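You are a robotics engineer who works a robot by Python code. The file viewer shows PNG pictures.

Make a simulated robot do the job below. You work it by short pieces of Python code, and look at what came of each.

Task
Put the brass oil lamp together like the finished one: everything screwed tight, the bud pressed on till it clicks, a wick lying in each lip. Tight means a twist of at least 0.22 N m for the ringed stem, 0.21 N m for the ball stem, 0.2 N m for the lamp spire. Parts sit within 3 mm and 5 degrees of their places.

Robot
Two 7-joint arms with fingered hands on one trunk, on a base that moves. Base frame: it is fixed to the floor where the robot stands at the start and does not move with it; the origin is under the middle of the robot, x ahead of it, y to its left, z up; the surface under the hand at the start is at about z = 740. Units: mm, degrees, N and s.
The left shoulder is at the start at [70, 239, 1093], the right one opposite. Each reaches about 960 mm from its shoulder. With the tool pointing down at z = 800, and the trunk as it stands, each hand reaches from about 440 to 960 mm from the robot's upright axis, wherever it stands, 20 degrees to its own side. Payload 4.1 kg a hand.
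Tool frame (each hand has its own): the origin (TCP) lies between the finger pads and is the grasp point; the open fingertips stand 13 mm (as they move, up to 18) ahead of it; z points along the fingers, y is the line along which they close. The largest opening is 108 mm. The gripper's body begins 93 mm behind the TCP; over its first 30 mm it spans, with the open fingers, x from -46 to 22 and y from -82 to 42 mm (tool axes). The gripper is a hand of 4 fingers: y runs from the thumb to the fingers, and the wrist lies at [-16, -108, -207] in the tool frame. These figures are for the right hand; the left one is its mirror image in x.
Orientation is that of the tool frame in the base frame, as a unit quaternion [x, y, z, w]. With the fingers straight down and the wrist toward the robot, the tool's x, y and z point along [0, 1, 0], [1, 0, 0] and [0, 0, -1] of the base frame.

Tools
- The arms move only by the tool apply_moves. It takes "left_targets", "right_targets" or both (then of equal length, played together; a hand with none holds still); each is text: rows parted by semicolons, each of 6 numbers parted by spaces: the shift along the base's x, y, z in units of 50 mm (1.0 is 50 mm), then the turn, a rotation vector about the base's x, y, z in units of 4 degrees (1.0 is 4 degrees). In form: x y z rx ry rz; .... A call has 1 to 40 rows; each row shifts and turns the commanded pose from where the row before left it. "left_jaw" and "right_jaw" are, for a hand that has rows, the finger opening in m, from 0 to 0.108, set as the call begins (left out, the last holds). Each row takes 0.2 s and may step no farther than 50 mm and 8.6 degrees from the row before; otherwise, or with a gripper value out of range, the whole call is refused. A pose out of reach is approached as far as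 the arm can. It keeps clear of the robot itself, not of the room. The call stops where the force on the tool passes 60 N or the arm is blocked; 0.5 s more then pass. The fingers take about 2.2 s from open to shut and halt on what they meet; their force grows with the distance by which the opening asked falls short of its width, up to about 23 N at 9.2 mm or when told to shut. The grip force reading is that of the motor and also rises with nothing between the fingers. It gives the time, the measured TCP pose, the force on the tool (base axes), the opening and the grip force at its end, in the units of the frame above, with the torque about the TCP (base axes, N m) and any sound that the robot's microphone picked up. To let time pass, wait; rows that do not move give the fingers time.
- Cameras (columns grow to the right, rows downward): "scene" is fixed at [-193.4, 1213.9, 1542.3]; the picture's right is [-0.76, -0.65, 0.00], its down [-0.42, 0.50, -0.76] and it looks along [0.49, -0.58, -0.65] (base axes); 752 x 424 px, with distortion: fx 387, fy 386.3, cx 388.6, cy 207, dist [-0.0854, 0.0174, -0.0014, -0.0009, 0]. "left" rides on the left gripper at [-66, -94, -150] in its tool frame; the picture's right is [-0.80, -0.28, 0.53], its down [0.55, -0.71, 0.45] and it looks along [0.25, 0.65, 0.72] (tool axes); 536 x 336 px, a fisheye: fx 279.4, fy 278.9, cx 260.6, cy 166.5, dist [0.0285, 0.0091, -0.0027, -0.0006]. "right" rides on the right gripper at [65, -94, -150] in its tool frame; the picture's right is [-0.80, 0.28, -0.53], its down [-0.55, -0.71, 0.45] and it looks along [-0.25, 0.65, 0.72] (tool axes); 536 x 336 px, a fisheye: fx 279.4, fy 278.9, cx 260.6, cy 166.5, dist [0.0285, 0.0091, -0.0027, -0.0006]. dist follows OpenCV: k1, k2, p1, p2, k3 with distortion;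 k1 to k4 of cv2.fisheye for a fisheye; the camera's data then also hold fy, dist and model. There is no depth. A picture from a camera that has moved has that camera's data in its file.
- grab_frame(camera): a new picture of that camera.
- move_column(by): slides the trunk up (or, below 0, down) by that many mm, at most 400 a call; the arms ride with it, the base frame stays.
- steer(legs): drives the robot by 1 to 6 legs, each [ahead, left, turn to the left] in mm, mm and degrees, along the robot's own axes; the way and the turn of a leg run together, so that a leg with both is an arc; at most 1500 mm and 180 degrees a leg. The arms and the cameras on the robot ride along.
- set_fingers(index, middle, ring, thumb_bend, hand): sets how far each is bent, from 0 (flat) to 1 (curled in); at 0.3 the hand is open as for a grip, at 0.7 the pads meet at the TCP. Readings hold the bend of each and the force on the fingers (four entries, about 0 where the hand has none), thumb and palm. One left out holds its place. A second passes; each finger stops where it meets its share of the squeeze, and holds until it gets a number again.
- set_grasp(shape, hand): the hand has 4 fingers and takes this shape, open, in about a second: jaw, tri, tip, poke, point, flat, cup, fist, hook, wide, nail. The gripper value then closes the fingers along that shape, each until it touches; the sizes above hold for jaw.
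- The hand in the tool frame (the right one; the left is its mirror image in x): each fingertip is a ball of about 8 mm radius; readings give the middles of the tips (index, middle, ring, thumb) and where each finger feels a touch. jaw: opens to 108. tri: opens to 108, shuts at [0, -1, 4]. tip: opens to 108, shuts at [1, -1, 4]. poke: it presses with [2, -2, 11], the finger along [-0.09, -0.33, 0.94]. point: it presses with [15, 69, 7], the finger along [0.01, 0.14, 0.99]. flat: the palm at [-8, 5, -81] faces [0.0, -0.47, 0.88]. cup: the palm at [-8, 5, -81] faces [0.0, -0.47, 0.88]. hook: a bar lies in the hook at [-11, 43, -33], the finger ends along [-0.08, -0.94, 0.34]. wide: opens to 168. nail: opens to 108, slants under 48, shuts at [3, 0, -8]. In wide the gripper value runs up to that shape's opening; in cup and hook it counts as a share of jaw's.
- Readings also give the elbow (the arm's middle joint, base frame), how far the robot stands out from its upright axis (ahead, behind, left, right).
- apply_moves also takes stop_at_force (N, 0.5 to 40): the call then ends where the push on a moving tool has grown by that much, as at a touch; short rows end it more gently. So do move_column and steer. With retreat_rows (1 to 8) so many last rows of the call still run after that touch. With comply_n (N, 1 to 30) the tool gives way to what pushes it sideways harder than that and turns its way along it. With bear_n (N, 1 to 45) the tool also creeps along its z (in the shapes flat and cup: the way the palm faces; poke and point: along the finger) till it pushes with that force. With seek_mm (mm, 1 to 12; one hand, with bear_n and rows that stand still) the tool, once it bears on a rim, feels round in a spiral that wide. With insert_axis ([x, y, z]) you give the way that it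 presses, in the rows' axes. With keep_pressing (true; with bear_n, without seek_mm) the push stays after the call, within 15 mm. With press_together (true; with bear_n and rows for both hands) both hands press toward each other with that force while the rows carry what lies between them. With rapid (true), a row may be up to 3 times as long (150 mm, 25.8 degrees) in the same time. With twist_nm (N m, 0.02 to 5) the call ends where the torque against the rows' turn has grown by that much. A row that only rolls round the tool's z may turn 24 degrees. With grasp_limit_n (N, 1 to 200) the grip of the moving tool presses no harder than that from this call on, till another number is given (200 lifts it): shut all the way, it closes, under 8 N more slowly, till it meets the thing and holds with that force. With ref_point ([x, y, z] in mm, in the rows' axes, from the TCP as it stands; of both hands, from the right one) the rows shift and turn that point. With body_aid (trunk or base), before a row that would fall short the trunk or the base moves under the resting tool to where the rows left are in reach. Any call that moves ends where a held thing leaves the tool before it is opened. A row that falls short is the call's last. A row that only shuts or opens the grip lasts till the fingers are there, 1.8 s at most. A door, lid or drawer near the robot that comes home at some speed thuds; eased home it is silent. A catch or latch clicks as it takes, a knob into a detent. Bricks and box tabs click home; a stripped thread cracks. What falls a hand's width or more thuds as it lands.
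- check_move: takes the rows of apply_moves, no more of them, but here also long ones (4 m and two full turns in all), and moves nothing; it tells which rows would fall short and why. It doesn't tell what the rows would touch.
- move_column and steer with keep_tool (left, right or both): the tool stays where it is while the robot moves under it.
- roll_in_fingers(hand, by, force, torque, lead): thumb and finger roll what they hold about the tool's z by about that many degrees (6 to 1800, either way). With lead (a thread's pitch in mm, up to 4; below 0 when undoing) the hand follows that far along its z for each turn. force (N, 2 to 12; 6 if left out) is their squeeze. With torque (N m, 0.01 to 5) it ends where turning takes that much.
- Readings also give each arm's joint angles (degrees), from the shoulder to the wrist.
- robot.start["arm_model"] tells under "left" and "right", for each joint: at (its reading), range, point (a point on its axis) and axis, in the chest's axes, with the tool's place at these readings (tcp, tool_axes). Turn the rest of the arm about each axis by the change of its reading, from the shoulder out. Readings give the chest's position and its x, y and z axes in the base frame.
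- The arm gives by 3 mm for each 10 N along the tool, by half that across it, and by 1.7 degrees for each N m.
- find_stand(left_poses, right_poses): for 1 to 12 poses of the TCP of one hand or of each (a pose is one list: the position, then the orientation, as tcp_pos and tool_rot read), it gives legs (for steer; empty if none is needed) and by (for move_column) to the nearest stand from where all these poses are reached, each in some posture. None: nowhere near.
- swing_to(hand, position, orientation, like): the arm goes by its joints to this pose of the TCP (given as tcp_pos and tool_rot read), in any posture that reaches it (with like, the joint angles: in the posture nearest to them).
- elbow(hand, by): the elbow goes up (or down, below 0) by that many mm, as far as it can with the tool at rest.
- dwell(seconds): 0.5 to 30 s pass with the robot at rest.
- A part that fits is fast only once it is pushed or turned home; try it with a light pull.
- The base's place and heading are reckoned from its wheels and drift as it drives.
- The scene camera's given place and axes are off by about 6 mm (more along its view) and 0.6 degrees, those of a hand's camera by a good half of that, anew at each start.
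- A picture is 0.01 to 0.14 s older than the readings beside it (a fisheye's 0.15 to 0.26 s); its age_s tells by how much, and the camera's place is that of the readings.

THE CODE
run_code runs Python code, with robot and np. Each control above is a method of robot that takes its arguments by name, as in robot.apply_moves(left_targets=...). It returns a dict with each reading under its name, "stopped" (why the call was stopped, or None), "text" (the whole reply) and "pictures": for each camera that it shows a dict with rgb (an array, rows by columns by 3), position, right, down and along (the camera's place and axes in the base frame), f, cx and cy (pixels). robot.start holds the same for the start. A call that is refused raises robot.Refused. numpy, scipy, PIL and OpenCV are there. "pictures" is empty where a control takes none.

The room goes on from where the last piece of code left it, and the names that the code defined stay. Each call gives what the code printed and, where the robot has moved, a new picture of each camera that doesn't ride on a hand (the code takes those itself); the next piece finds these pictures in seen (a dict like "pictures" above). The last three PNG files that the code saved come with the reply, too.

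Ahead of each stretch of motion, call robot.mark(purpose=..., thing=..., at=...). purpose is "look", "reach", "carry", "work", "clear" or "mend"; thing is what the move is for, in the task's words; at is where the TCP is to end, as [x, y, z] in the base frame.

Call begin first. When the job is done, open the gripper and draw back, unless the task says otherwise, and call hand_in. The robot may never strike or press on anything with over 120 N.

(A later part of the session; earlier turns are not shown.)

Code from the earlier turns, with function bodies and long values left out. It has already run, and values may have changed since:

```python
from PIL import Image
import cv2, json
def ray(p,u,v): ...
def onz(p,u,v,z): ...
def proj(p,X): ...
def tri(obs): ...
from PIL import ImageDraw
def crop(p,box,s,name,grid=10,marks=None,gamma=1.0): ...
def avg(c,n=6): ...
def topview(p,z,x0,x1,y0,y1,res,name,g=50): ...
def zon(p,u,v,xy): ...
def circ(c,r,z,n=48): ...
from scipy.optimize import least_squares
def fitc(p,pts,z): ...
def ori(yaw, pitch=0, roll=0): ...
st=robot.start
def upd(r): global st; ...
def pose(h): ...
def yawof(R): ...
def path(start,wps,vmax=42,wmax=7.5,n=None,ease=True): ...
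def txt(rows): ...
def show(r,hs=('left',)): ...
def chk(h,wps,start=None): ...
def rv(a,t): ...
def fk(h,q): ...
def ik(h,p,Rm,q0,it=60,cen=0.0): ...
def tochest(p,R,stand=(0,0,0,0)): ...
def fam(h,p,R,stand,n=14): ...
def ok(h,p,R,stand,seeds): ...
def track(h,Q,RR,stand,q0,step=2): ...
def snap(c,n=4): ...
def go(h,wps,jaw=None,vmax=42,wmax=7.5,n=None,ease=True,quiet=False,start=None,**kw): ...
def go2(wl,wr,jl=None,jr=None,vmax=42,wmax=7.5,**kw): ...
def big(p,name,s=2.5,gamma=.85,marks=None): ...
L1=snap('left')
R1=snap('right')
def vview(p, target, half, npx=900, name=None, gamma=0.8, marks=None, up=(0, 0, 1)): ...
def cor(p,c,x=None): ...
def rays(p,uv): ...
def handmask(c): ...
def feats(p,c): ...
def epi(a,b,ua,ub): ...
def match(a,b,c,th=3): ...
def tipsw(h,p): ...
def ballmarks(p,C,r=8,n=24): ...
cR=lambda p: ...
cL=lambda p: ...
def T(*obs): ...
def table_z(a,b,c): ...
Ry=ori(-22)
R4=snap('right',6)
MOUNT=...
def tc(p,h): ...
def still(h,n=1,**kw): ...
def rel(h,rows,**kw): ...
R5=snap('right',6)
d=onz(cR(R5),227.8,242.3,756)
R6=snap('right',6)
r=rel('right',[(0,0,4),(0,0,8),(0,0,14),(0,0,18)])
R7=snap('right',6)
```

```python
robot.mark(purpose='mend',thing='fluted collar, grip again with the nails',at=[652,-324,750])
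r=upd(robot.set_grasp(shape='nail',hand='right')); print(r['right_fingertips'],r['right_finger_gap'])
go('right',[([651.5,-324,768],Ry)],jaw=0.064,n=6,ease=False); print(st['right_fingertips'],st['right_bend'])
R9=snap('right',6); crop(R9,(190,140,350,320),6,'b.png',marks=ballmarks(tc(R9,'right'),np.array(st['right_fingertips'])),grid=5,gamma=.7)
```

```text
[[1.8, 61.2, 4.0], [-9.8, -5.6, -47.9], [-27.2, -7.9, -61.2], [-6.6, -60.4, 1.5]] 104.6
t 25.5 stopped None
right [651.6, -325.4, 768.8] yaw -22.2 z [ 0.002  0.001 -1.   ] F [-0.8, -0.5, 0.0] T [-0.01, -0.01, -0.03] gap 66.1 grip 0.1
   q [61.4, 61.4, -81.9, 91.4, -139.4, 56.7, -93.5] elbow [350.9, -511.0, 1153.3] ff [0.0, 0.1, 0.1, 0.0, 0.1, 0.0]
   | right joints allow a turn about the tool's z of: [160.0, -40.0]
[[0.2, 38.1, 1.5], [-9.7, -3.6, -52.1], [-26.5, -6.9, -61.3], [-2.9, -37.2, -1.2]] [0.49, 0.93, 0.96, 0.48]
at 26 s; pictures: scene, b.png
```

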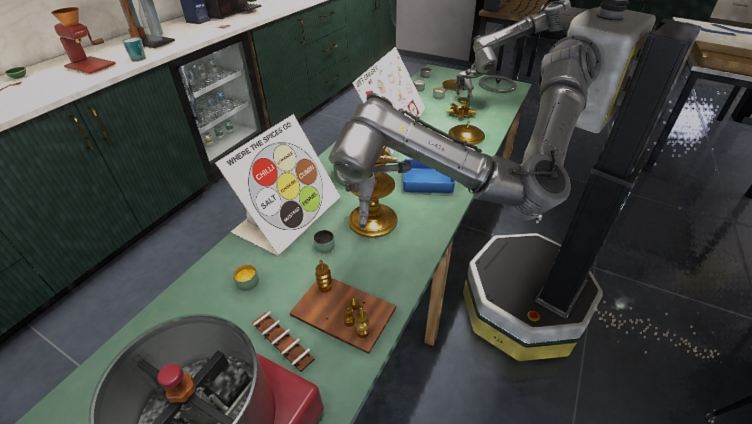

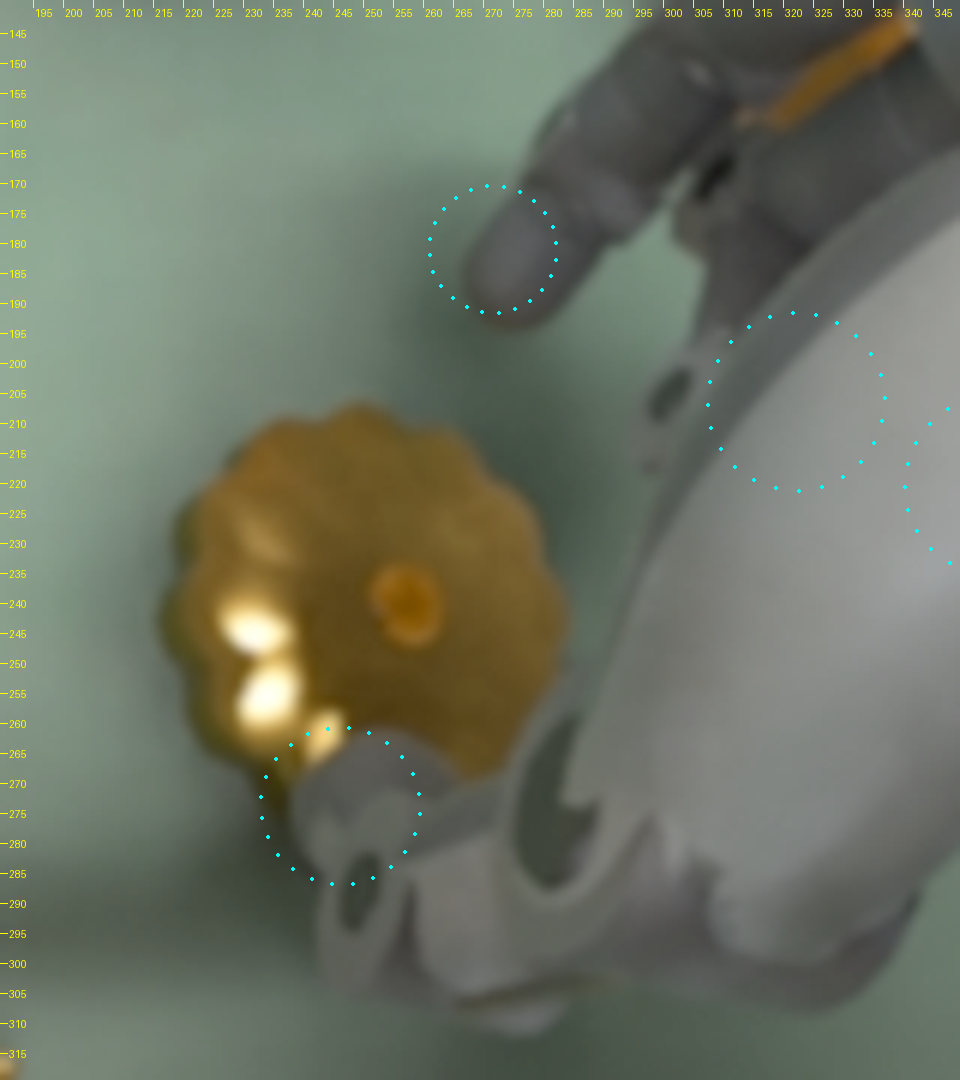

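```python
t6=tc(R6,'right'); print('R6 hole',onz(t6,265.3,227,-3.7).round(1),onz(t6,265.3,227,-1.7).round(1))
t4=tc(R4,'right'); print('R4 hole',onz(t4,266,223.5,-3.1).round(1))
t9=tc(R9,'right'); print('R9 hole',onz(t9,255.5,240.2,12.8).round(1))
def rect(p,z,c,half,name,npx=800,gamma=.7,g=10,marks=None,tool=False):
    # plane z, columns: +x (tool) or -y (base); rows: -y (tool) or -x (base)
    s=npx/2/half; a=(np.arange(npx)+.5)/s-half; A,B=np.meshgrid(a,a)
    X,Y=(c[0]-A,c[1]-B) if tool else (c[0]-B,c[1]-A)
    uv=proj(p,np.stack([X.ravel(),Y.ravel(),np.full(X.size,z)],1)).astype(np.float32)
    im=cv2.remap(p['rgb'],uv[:,0].reshape(A.shape),uv[:,1].reshape(A.shape),cv2.INTER_CUBIC)
    im=Image.fromarray((255*(im/255.)**gamma).astype(np.uint8)); d=ImageDraw.Draw(im)
    cu,cv_=(c[0],c[1]) if tool else (c[1],c[0])
    for t in np.arange(np.ceil((cu-half)/g)*g,cu+half,g):
        x=(cu+half-t)*s; d.line([x,0,x,8],fill=(255,255,0)); d.text((x+2,8),'%d'%t,fill=(255,255,0))
    for t in np.arange(np.ceil((cv_-half)/g)*g,cv_+half,g):
        y=(cv_+half-t)*s; d.line([0,y,8,y],fill=(255,255,0)); d.text((10,y-5),'%d'%t,fill=(255,255,0))
    if marks is not None:
        for M in np.atleast_2d(marks):
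            w=M-p['position']; M=p['position']+w*(z-p['position'][2])/w[2]
            mu,mv=(M[0],M[1]) if tool else (M[1],M[0]); x=(cu+half-mu)*s;y=(cv_+half-mv)*s; d.ellipse([x-1.3,y-1.3,x+1.3,y+1.3],fill=(0,255,255))
    if name: im.save(name)
    return im
h9=onz(t9,255.5,240.2,12.8)
rect(t9,24,h9,45,'a.png',tool=True,marks=np.r_[circ(h9,27.5,24),circ(h9,4.5,12.8,12)])
rect(t6,8,(0,0),45,'b.png',tool=True,marks=np.r_[circ(onz(t6,265.3,227,-3.7),27.5,8)])
```

```text
R6 hole [-4.  -2.9 -3.7] [-4.9 -1.6 -1.7]
R4 hole [-3.9  0.2 -3.1]
R9 hole [-7.7 -6.2 12.8]
at 26 s; pictures: a.png, b.png
```

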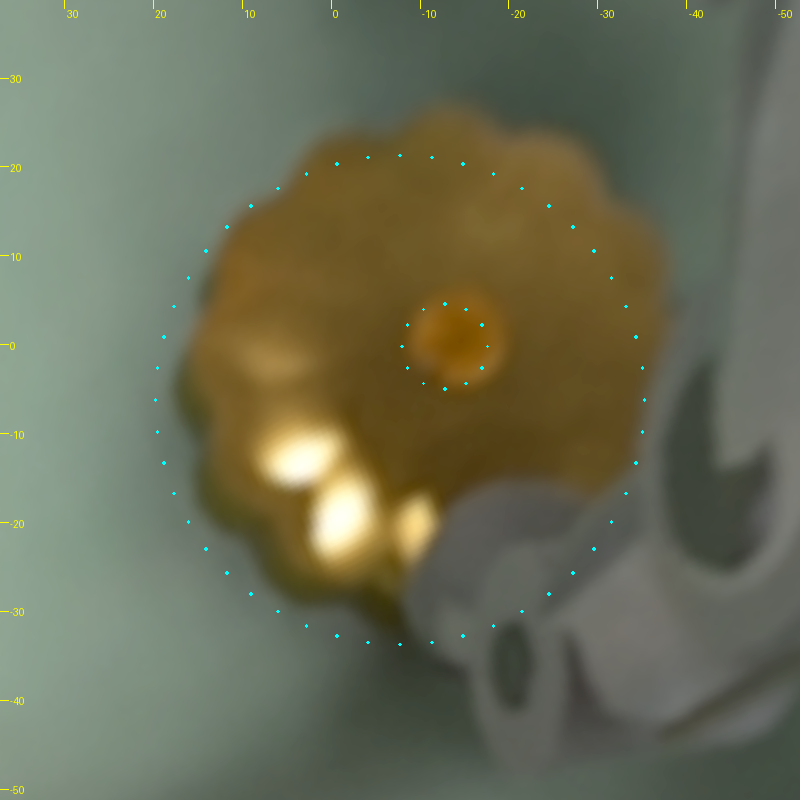

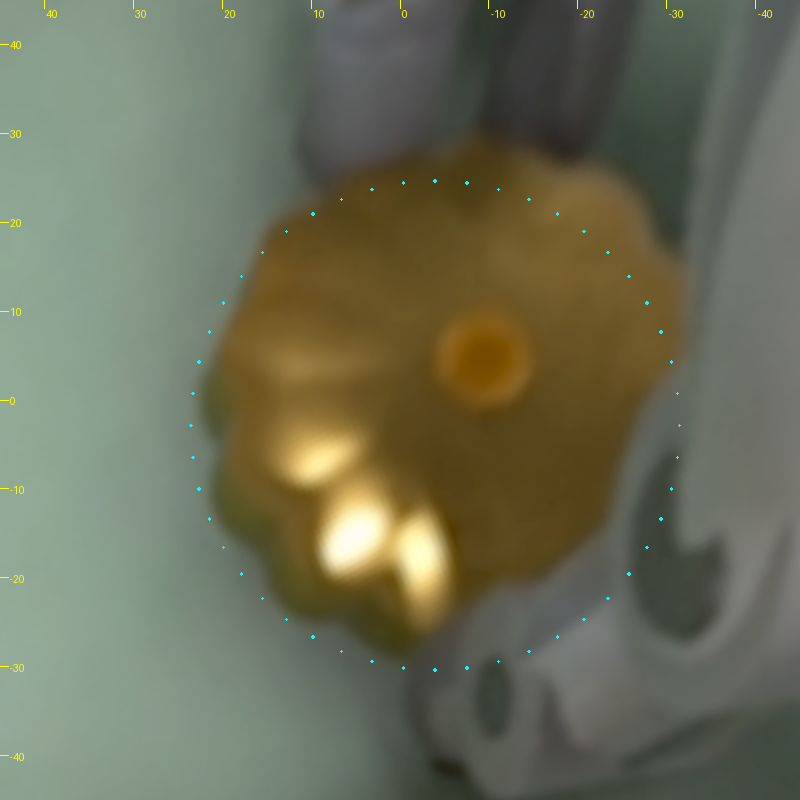

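```python
p,R=pose('right'); t=p+R.apply([-4.8,-6.0,0]); Ry=ori(-14.5); print(t)
go('right',[([t[0],t[1],763],Ry),([t[0],t[1],752],Ry)],n=5,quiet=True,stop_at_force=4); show(st,('right',))
r=still('right',2,bear_n=5); show(r,('right',)); print(r['right_fingertips'])
R10=snap('right',6); crop(R10,(190,140,350,320),6,'a.png',grid=5,gamma=.7)
print(onz(tc(R10,'right'),265,225,st['right_tcp_pos'][2]-756))
```

```text
[ 644.23210449 -327.58034421  768.78533988]
t 27.1 stopped None
right [644.9, -327.2, 751.1] yaw -14.2 z [ 0.004  0.001 -1.   ] F [-0.3, 0.3, 0.1] T [0.01, 0.03, 0.0] gap 64.8 grip 0.0
   q [60.0, 62.3, -83.3, 91.2, -140.6, 49.7, -98.7] elbow [345.6, -516.1, 1146.0] ff [0.0, 0.0, 0.0, 0.0, 0.0, 0.0]
   | right joints allow a turn about the tool's z of: [170.0, -30.0]
t 27.9 stopped None
right [644.1, -327.4, 749.8] yaw -14.4 z [ 0.002  0.001 -1.   ] F [-0.8, -1.2, 3.3] T [0.02, 0.09, 0.01] gap 64.5 grip 0.1
   q [59.9, 62.1, -83.3, 90.8, -140.7, 49.5, -98.8] elbow [342.4, -514.9, 1146.7] ff [0.5, 0.1, 0.1, 0.0, 3.3, 0.0]
   | right joints allow a turn about the tool's z of: [170.0, -30.0]
[[-0.1, 38.6, 1.4], [-10.6, -4.5, -50.7], [-26.4, -7.4, -58.9], [-4.3, -39.7, -1.2]]
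[-2.13011857 -3.21896415 -6.2       ]
at 28 s; pictures: scene, a.png
```

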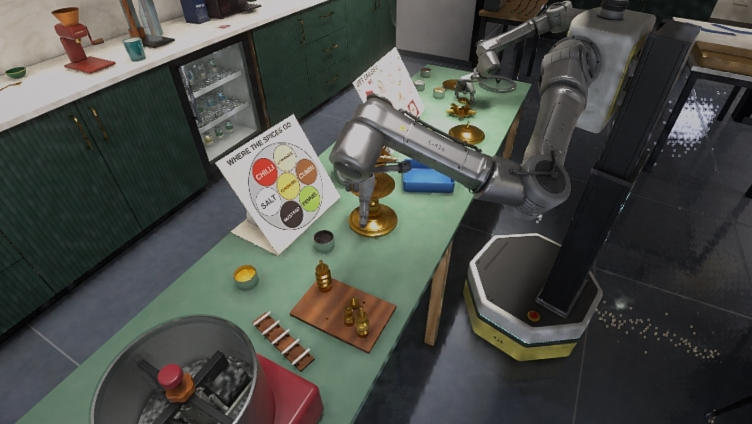

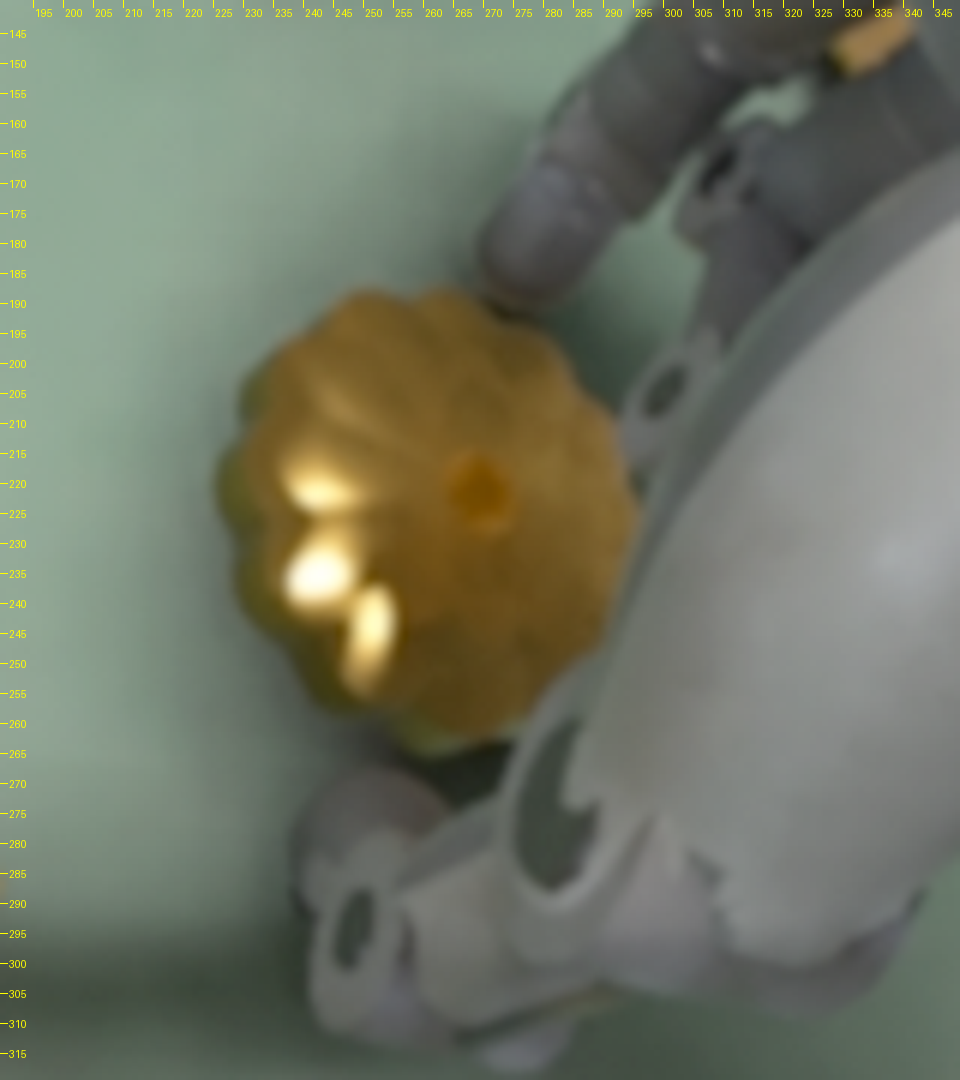

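```python
r=still('right',4,bear_n=6,quiet=None) if False else still('right',3,bear_n=6); show(r,('right',))
r=still('right',10,right_jaw=0.0,grasp_limit_n=10,bear_n=6); show(r,('right',)); print(r['right_fingertips'])
R11=snap('right',6); crop(R11,(190,140,350,320),6,'a.png',grid=5,gamma=.7)
```

```text
t 29.0 stopped None
right [645.1, -326.1, 748.9] yaw -14.4 z [ 0.001 -0.002 -1.   ] F [-0.2, 0.3, 5.0] T [0.04, 0.14, 0.0] gap 64.3 grip 0.0
   q [59.9, 62.0, -83.3, 90.6, -140.5, 49.5, -99.0] elbow [344.7, -514.9, 1149.3] ff [1.1, 0.1, 0.1, 0.1, 4.2, 0.1]
   | right joints allow a turn about the tool's z of: [170.0, -30.0]
t 31.2 stopped None
right [644.3, -327.8, 742.8] yaw -14.4 z [ 0.001 -0.002 -1.   ] F [-0.9, 0.0, 5.1] T [0.06, -0.01, 0.0] gap 50.2 grip 9.8
   q [59.4, 61.5, -83.4, 90.0, -141.2, 49.1, -98.6] elbow [345.2, -514.9, 1144.3] ff [9.3, 0.1, 0.0, 0.1, 9.3, 0.1]
   | right joints allow a turn about the tool's z of: [160.0, -30.0]
[[0.3, 32.6, -6.2], [-8.9, -3.9, -59.1], [-26.5, -5.8, -68.3], [-1.9, -31.0, -8.9]]
at 31 s; pictures: scene, a.png
```

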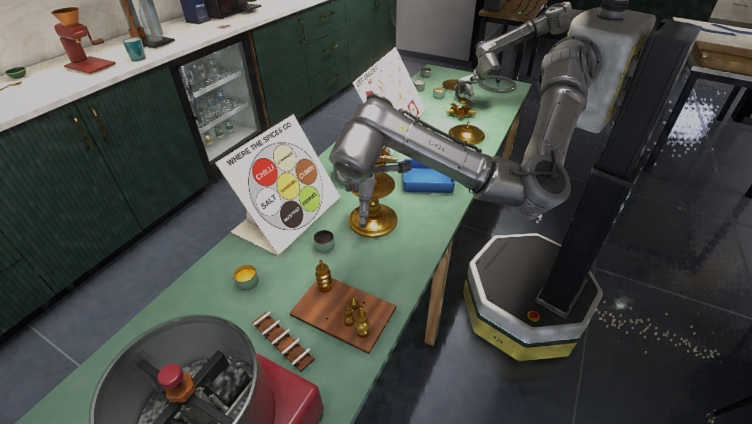

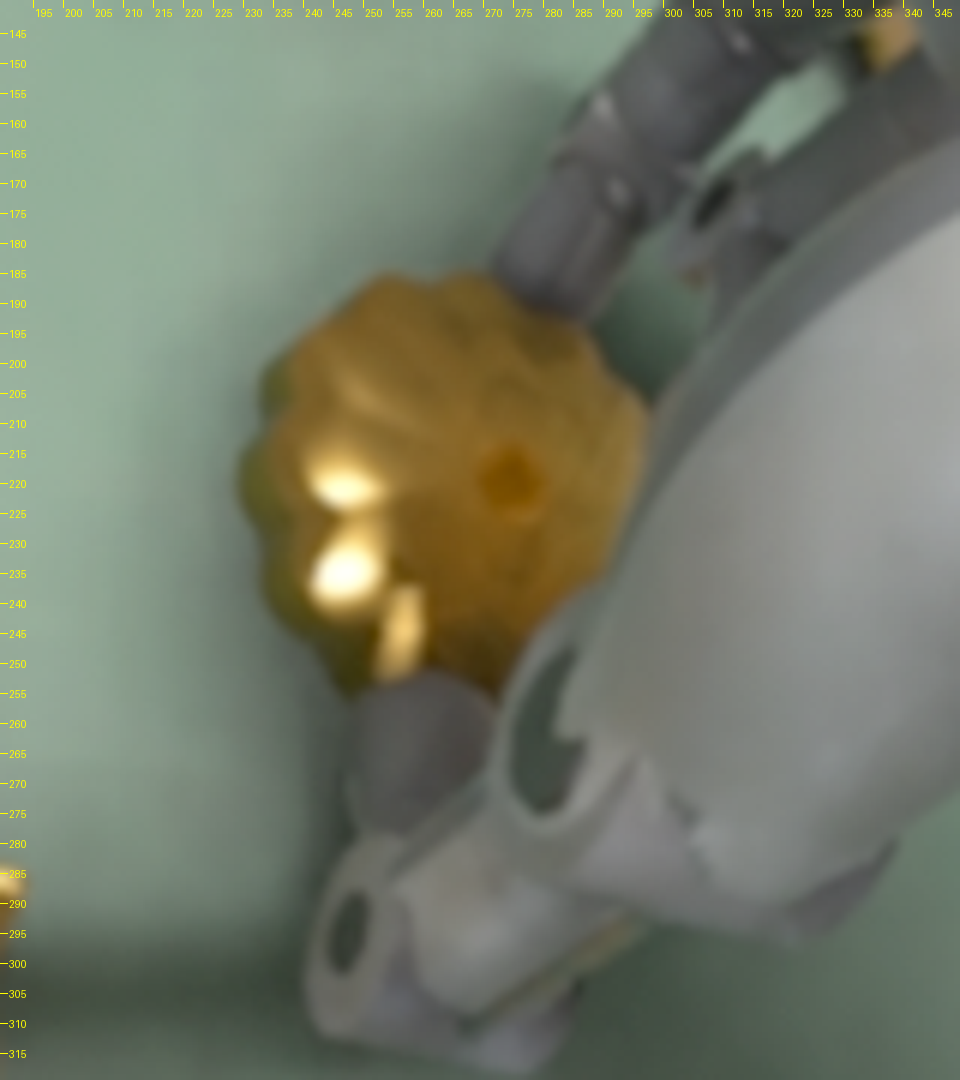

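```python
robot.mark(purpose='carry',thing='fluted collar onto the base stud',at=[464,-60,778])
r=rel('right',[(0,0,2),(0,0,3),(0,0,4),(0,0,5)]); show(r,('right',)); print(r['right_fingertips'])
R12=snap('right',6); crop(R12,(190,140,350,320),6,'a.png',grid=5,gamma=.7)
```

```text
t 32.5 stopped None
right [644.4, -328.7, 751.8] yaw -14.2 z [-0.    -0.003 -1.   ] F [0.1, -0.6, -1.3] T [-0.01, 0.0, -0.04] gap 50.5 grip 10.2
   q [60.1, 62.5, -83.3, 91.2, -140.3, 49.7, -99.0] elbow [342.7, -517.4, 1150.7] ff [6.5, 0.1, 0.0, 0.0, 7.1, 0.0]
   | right joints allow a turn about the tool's z of: [170.0, -30.0]
[[-0.3, 30.6, -5.6], [-8.6, -2.2, -64.2], [-27.0, -3.8, -70.9], [-2.3, -31.4, -8.2]]
at 32 s; pictures: scene, a.png
```

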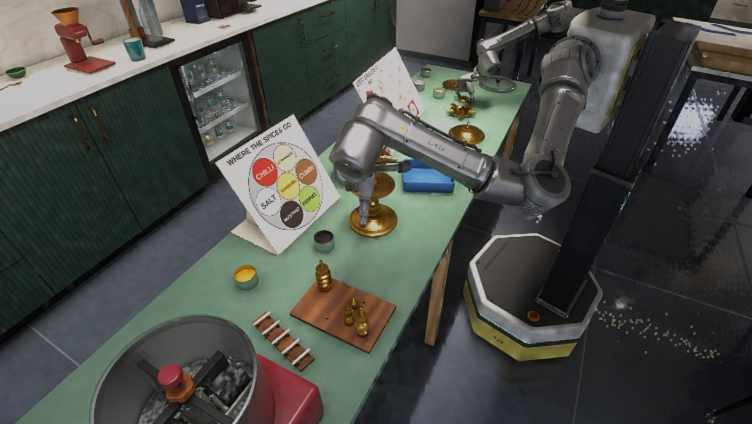

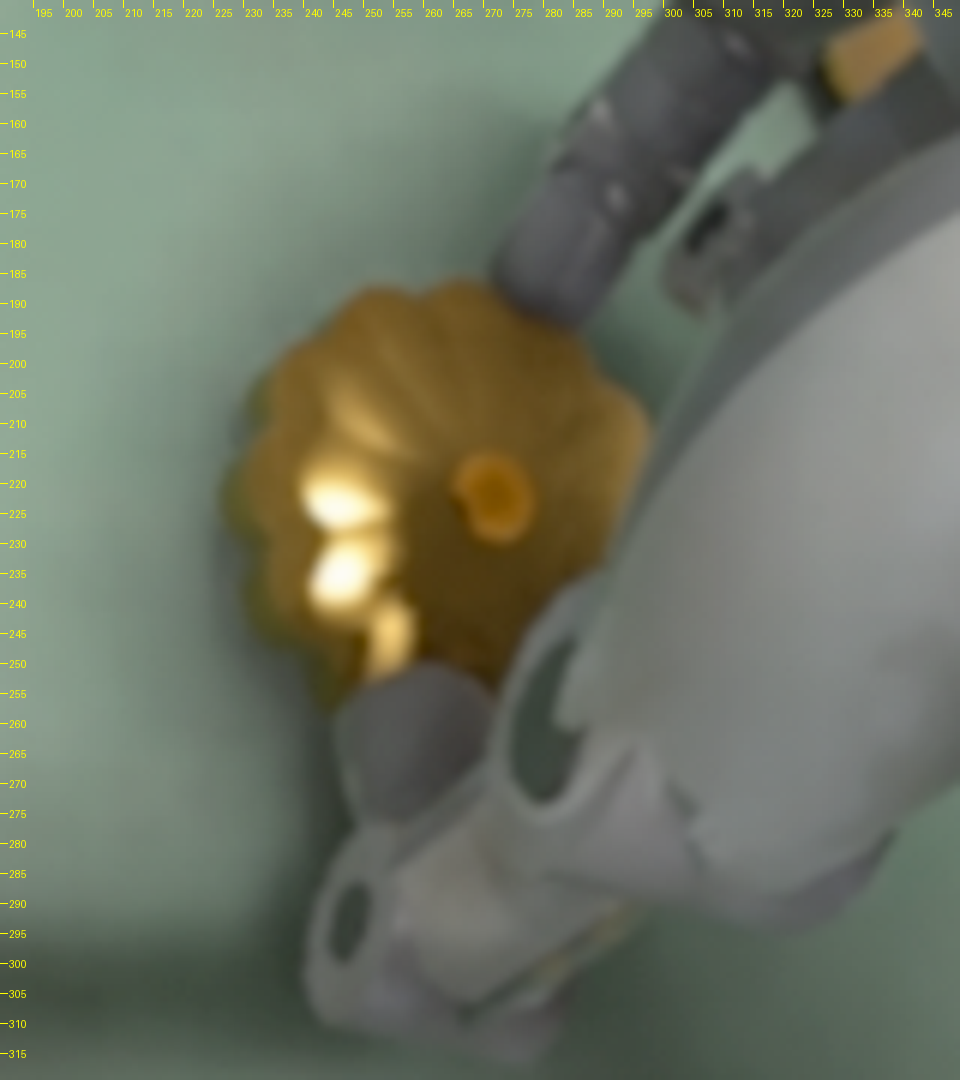

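```python
r=rel('right',[(0,0,4),(-1,0,6),(-3,0,7),(-4,0,5)]); show(r,('right',)); print(r['right_fingertips'])
R13=snap('right',6); crop(R13,(190,140,350,320),6,'a.png',grid=5,gamma=.7)
```

```text
t 33.8 stopped None
right [635.3, -326.9, 775.7] yaw -14.4 z [ 0.002 -0.003 -1.   ] F [-0.3, 0.5, -2.1] T [0.04, -0.01, -0.03] gap 50.5 grip 10.2
   q [61.3, 65.0, -82.8, 95.2, -139.2, 51.8, -98.9] elbow [337.4, -525.3, 1163.7] ff [6.8, 0.0, 0.0, 0.0, 7.3, 0.1]
   | right joints allow a turn about the tool's z of: [340.0, -30.0]
[[-0.3, 30.6, -5.6], [-8.6, -2.2, -64.2], [-27.0, -3.8, -70.9], [-2.3, -31.4, -8.2]]
at 34 s; pictures: scene, a.png
```

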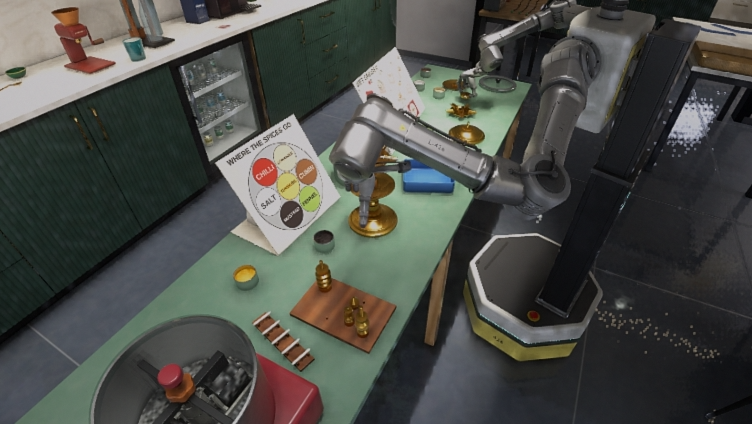

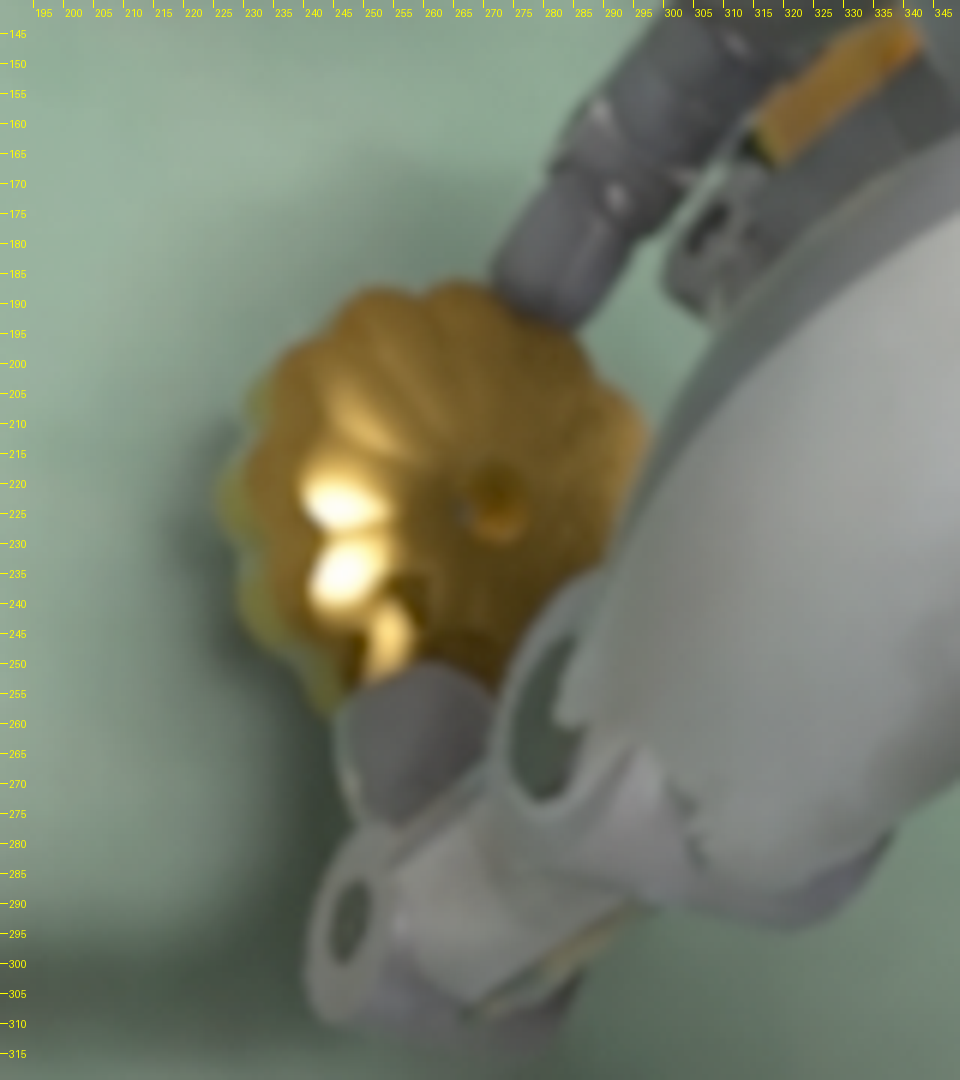

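```python
go('right',[([540,-310,800],Ry),([480,-220,822],Ry),([468,-102,822],Ry)],vmax=30)
R14=snap('right',8); big(R14,'a.png'); crop(R14,(150,150,320,290),7,'b.png',grid=5,gamma=.8,marks=proj(cR(R14),[[464,-60,800],[464,-60,774]]))
```

```text
t 37.1 stopped None
right [468.0, -100.6, 820.8] yaw -14.4 z [-0.002  0.003 -1.   ] F [0.7, 0.7, -1.8] T [-0.02, -0.01, -0.01] gap 50.5 grip 9.5
   q [63.3, 42.8, -78.9, 125.9, -146.9, 98.1, -71.2] elbow [411.2, -412.1, 1102.2] ff [6.8, 0.0, 0.0, 0.0, 7.1, 0.1]
   | right joints allow a turn about the tool's z of: [320.0, -160.0]
at 37 s; pictures: scene, a.png, b.png
```

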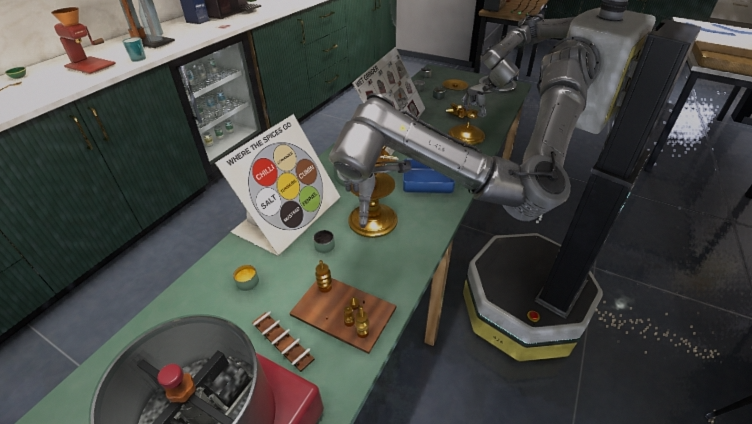

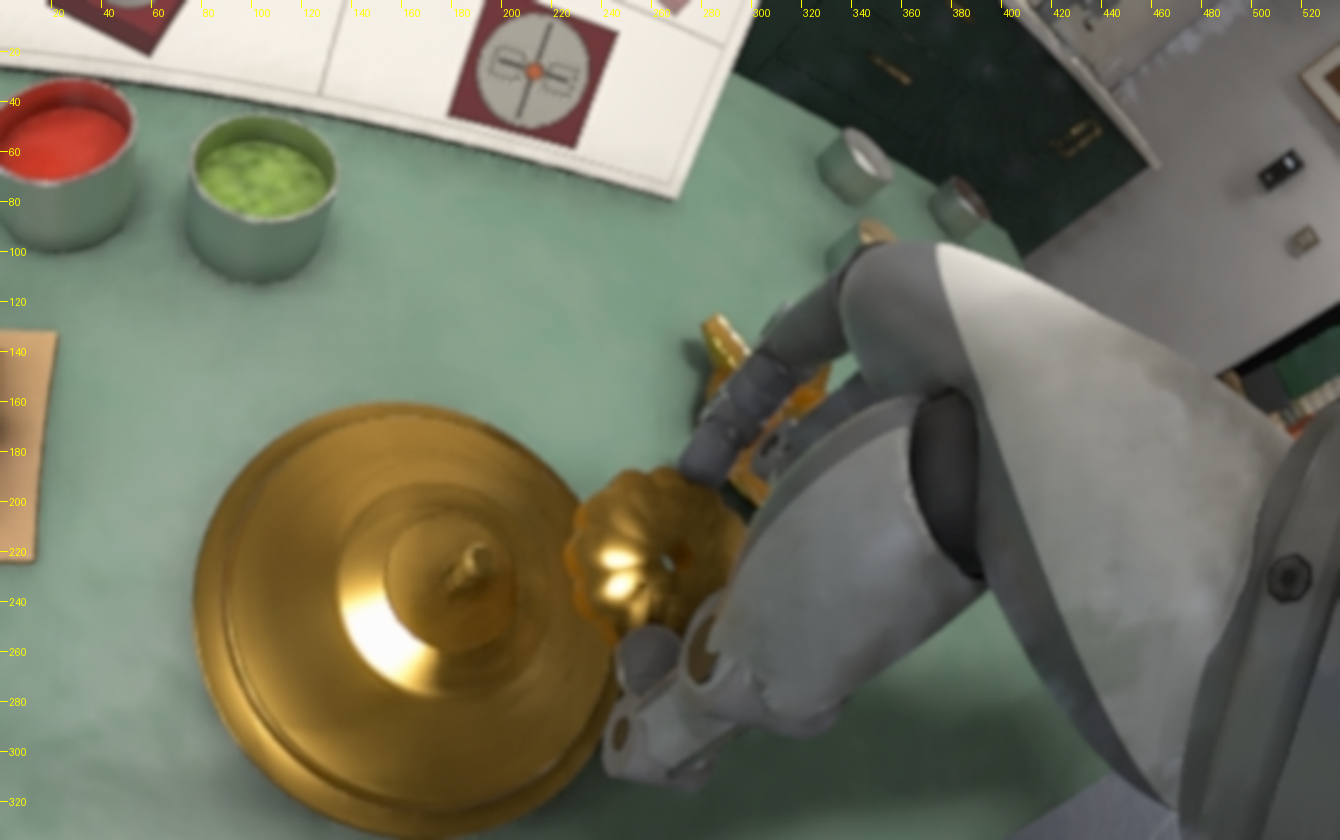

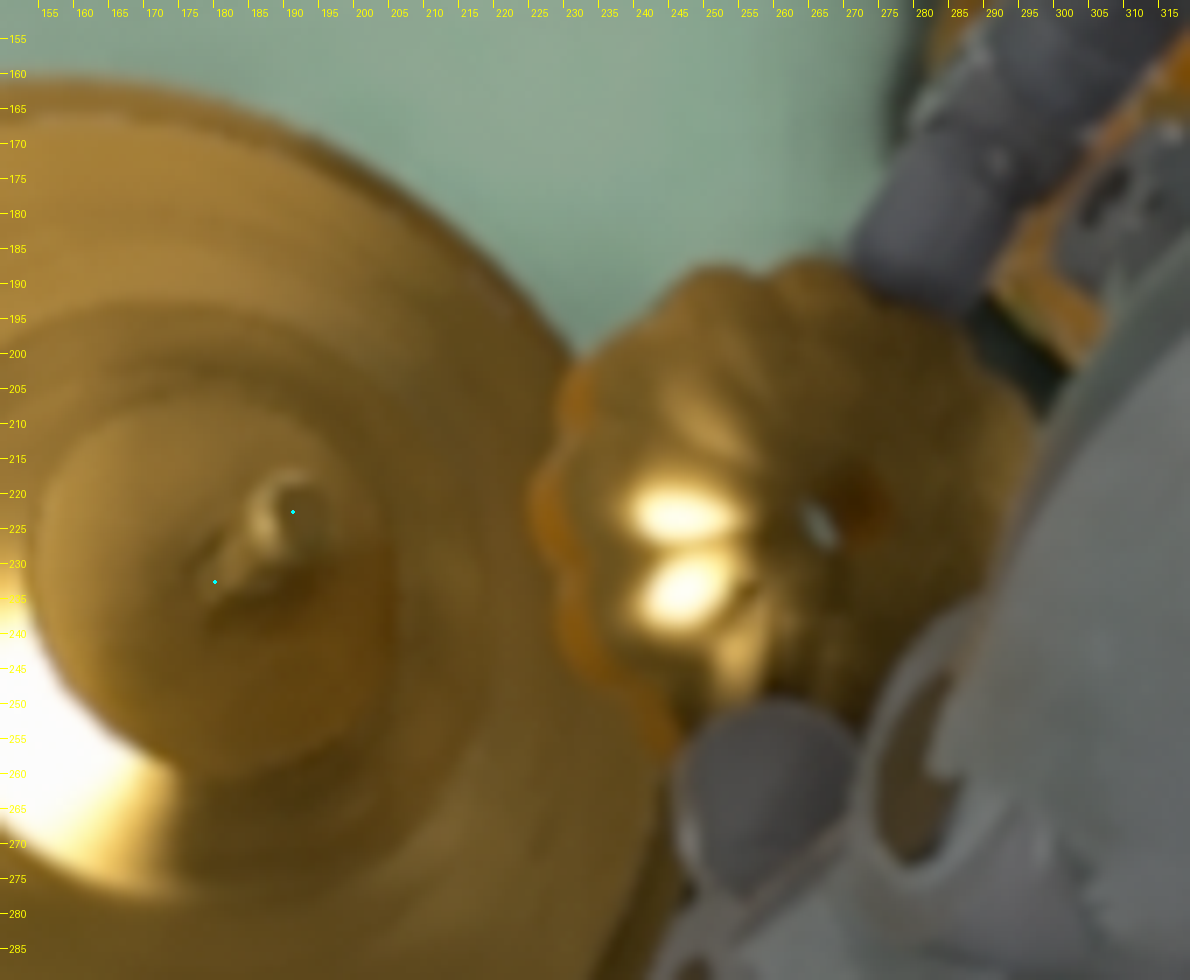

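```python
t14=tc(R14,'right')
for z in (-12,-10,-8,-6): print(onz(t14,271.5,222,z).round(1))
p,R=pose('right')
print('stud tool',onz(t14,192,222.7,p[2]-800).round(1),onz(t14,179.5,233,p[2]-774).round(1))
print('stud world via tcp',(p+R.apply(onz(t14,192,222.7,p[2]-800))).round(1),'via pic',onz(cR(R14),192,222.7,800).round(1))
T((cR(R14),192,222.7),(cR(R1),104.8,259.8),(cL(L1),503.5,22)); T((cR(R14),179.5,233),(cR(R1),103.8,263.4),(cL(L1),503.3,30.3))
for z in (742,745,748): print(z,fitc(cR(R14),[(77.3,240),(90,194),(155,160.3),(200,171),(231,199),(95,294),(130,326),(170,334.5),(215,319),(240,287)],z))
```

```text
[ -3.1  -2.4 -12. ]
[ -4.1  -1.1 -10. ]
[-5.1  0.2 -8. ]
[-6.1  1.5 -6. ]
stud tool [ 36.5 -15.1  20.8] [ 37.1 -15.8  46.8]
stud world via tcp [462.4 -61.4 800.1] via pic [464.1 -60.4 800. ]
[464.5 -60.1 800. ] [0.5 1.7 2.1]
[464.2 -59.7 774.2] [0.7 1.4 2. ]
742 (array([465.7, -59.8,  77.1]), np.float64(1.5))
745 (array([464.8, -59.2,  76.1]), np.float64(1.4))
748 (array([463.9, -58.6,  75.1]), np.float64(1.4))
at 37 s; pictures: none, as the robot has not moved
```

```python
p,R=pose('right'); hb=np.array([-5.2,-0.5,4.5]); studR=p+R.apply([36.5,-15.1,20.8])
Rn=ori(-14.5,0,3.5)
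def at(z,xy,R,off): return np.array([xy[0],xy[1],z])-R.apply(off)
go('right',[(at(812,studR,Rn,hb),Rn),(at(805,studR,Rn,hb),Rn)],vmax=15)
p,R=pose('right'); print('hole bottom',(p+R.apply(hb)).round(1),studR.round(1))
r=rel('right',[(0,0,-2)]*5+[(0,0,-3)]*8,stop_at_force=2); show(r,('right',))
p,R=pose('right'); print('hole bottom',(p+R.apply(hb)).round(1))
R15=snap('right',8); crop(R15,(170,150,340,310),6,'b.png',grid=5,gamma=.8)
```

```text
t 38.6 stopped None
right [463.6, -58.4, 812.1] yaw -14.5 z [ 0.015  0.059 -0.998] F [0.2, -0.4, -0.2] T [0.03, 0.03, 0.0] gap 50.8 grip 9.9
   q [64.4, 37.2, -81.3, 123.4, -148.6, 97.4, -66.1] elbow [426.6, -379.8, 1093.6] ff [7.3, 0.1, 0.1, 0.1, 7.4, 0.0]
   | right joints allow a turn about the tool's z of: [310.0, -180.0]
hole bottom [461.9 -63.  807.3] [462.4 -61.4 800.1]
t 39.5 stopped stopped in row 2 (right hand): the force on the tool changed by as much as was asked; the commanded pose now lies on the row's line, as far along as the tool got
right [464.1, -58.6, 811.9] yaw -14.5 z [ 0.015  0.059 -0.998] F [-0.7, 0.0, -0.3] T [0.0, 0.0, -0.01] gap 50.8 grip 10.2
   q [64.5, 37.3, -81.4, 123.4, -148.5, 97.3, -66.2] elbow [426.6, -379.8, 1093.6] ff [6.6, 0.1, 0.0, 0.0, 7.9, 0.1]
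   | right joints allow a turn about the tool's z of: [310.0, -180.0]
   | stopped in row 2 (right hand): the force on the tool changed by as much as was asked; the commanded pose now lies on the row's line, as far along as the tool got
hole bottom [462.4 -63.2 807.1]
at 40 s; pictures: scene, b.png
```

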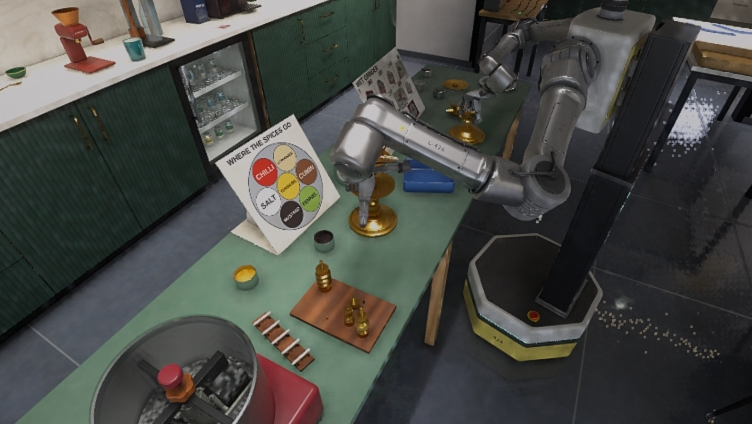

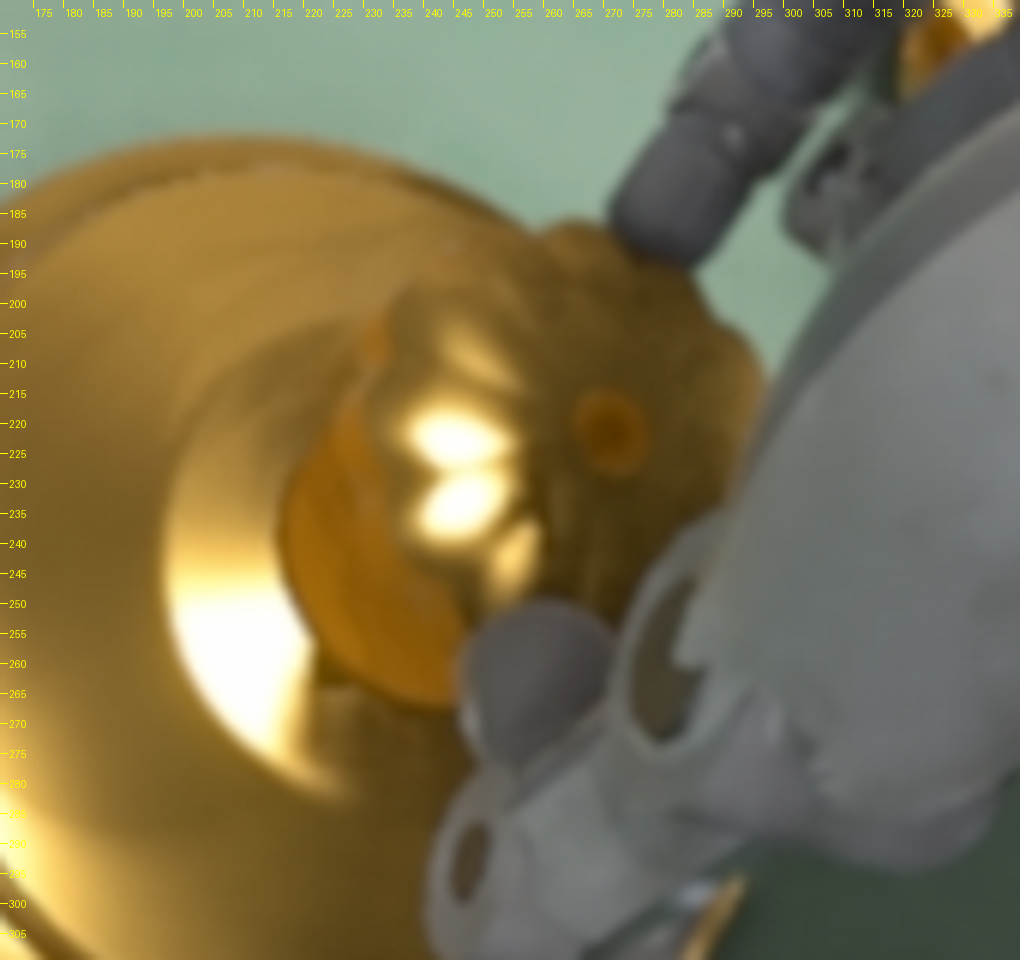

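```python
from scipy.ndimage import map_coordinates, gaussian_filter
def edgepts(p,c,r,z,w=2.5,n=72,mask=None,minc=6,arc=None):
    img=p['rgb'].astype(float); out=[]
    ds=np.arange(-w,w+.01,.125)
    for a in np.linspace(0,2*np.pi,n,endpoint=False):
        e=np.array([np.cos(a),np.sin(a),0]); P=np.array([c[0],c[1],z])+np.outer(r+ds,e)
        uv=proj(p,P)
        if uv[:,0].min()<2 or uv[:,0].max()>img.shape[1]-3 or uv[:,1].min()<2 or uv[:,1].max()>img.shape[0]-3: continue
        if mask is not None and not all(mask(*q) for q in uv[[0,-1]]): continue
        prof=np.stack([map_coordinates(img[...,k],[uv[:,1],uv[:,0]],order=3,prefilter=False) for k in range(3)],1)
        g=np.linalg.norm(np.gradient(prof,axis=0),axis=1)/np.linalg.norm(np.gradient(uv,axis=0),axis=1)
        i=g.argmax()
        if 1<i<len(ds)-2 and g[i]>minc: out.append(uv[i])
    return np.array(out)
def world(p,h):   # camera from the TCP reading and the fixed mount
    q=dict(p); m=MOUNT[h]; q['position']=p['tcp']+p['R'].apply(m['position'])
    for k in ('right','down','along'): q[k]=p['R'].apply(m[k])
    return cor(q,h)
def fitcc(p,pts,z,r=None):
    d=rays(p,pts); o=p['position']; P=(o+d*((z-o[2])/d[:,2])[:,None])[:,:2]
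    f=(lambda q:np.linalg.norm(P-q[:2],axis=1)-(q[2] if r is None else r))
    s=least_squares(f,[*P.mean(0),30] if r is None else P.mean(0),loss='soft_l1',f_scale=.3); return s.x.round(2),np.median(np.abs(s.fun)).round(2),len(P)
w14=world(R14,'right');w15=world(R15,'right')
e14=edgepts(w14,(463,-60),76.2,745,4,mask=lambda u,v:u<225); print('R14 rim',fitcc(w14,e14,745))
e15=edgepts(w15,(463,-60),76.2,745,4,mask=lambda u,v:u<232 or (v<190 and u<255)); print('R15 rim',fitcc(w15,e15,745))
f14=[(154.5,232),(158,246),(166,255),(174,259),(184,260),(205.5,233),(178,206.5),(160,214)]
f15=[(215.5,238),(219,251),(226,260.5),(236,266),(244,267.3),(220,223)]
print('flat',fitcc(w14,f14,774),fitcc(w15,f15,774))
big(R15,'a.png',marks=e15)
print(onz(tc(R15,'right'),271.2,221.3,-9.5), R15['tcp']+R15['R'].apply(onz(tc(R15,'right'),271.2,221.3,-9.5)))
```

```text
R14 rim (array([462.03, -61.16,  76.52]), np.float64(0.1), 44)
R15 rim (array([463.01, -62.55,  76.28]), np.float64(0.26), 36)
flat (array([462.22, -61.27,  20.64]), np.float64(0.18), 8) (array([463.5 , -63.79,  21.68]), np.float64(0.03), 6)
[-3.97489276 -0.42232396 -9.5       ] [462.56018754 -62.90051684 821.13919166]
at 40 s; pictures: a.png
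```

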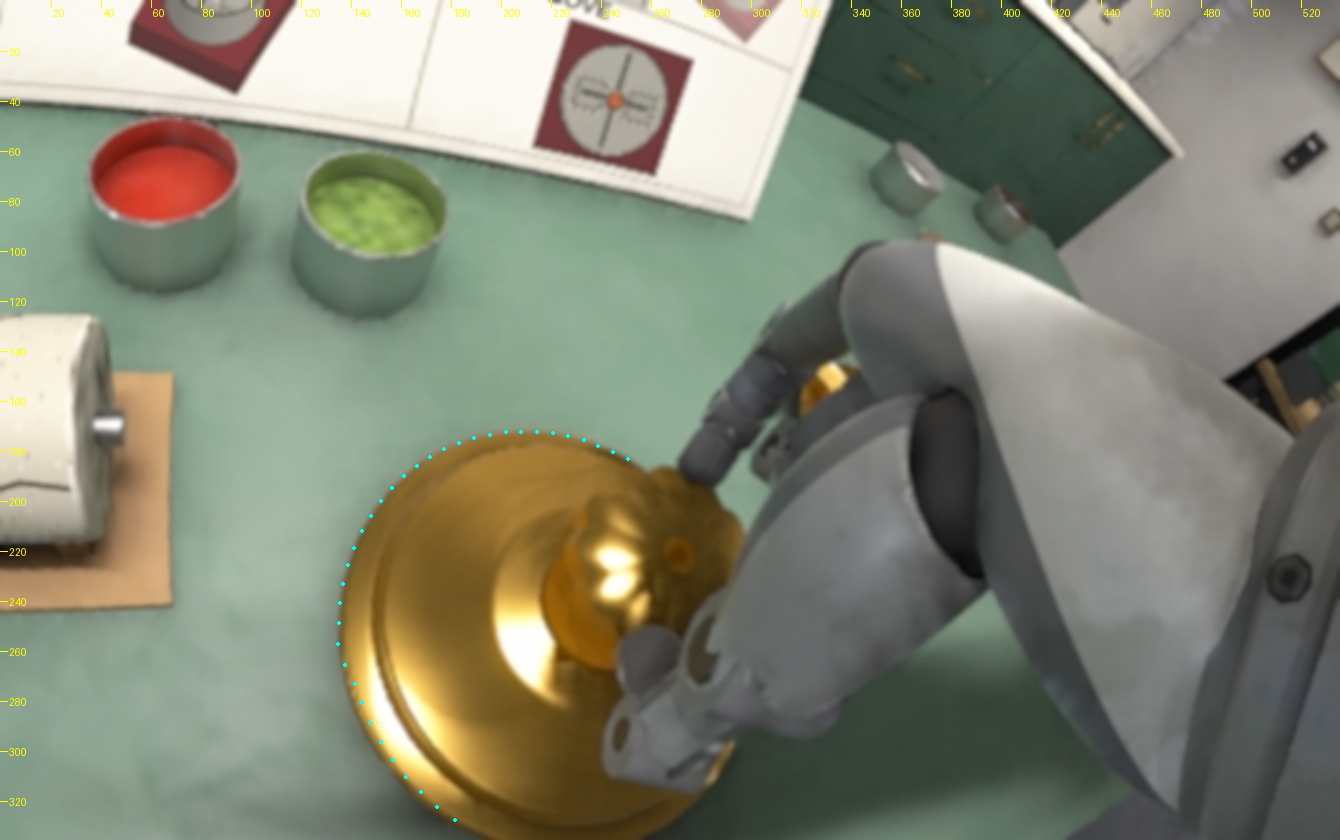

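```python
u=np.array([-0.62,0.78,0])
z0=st['right_tcp_pos'][2]
for k in range(3):
    r=rel('right',[u*.5]*3+[(0,0,0)]*3,bear_n=1.0,insert_axis=None) if False else rel('right',[u*.5]*3+[(0,0,0)]*3,bear_n=1.0)
    print(k,r['right_tcp_pos'],r['right_contact_force'],r['right_finger_gap'],r['stopped'])
    if r['right_tcp_pos'][2]<z0-5 or r['stopped']: break
R16=snap('right',8); crop(R16,(170,150,340,310),6,'b.png',grid=5,gamma=.8)
```

```text
0 [464.9, -57.6, 811.0] [0.0, 0.2, -2.8] 50.2 None
1 [463.2, -57.1, 811.0] [-0.6, 0.2, -1.6] 50.4 None
2 [462.5, -54.6, 810.6] [0.1, 0.9, -0.7] 50.7 None
at 45 s; pictures: scene, b.png
```

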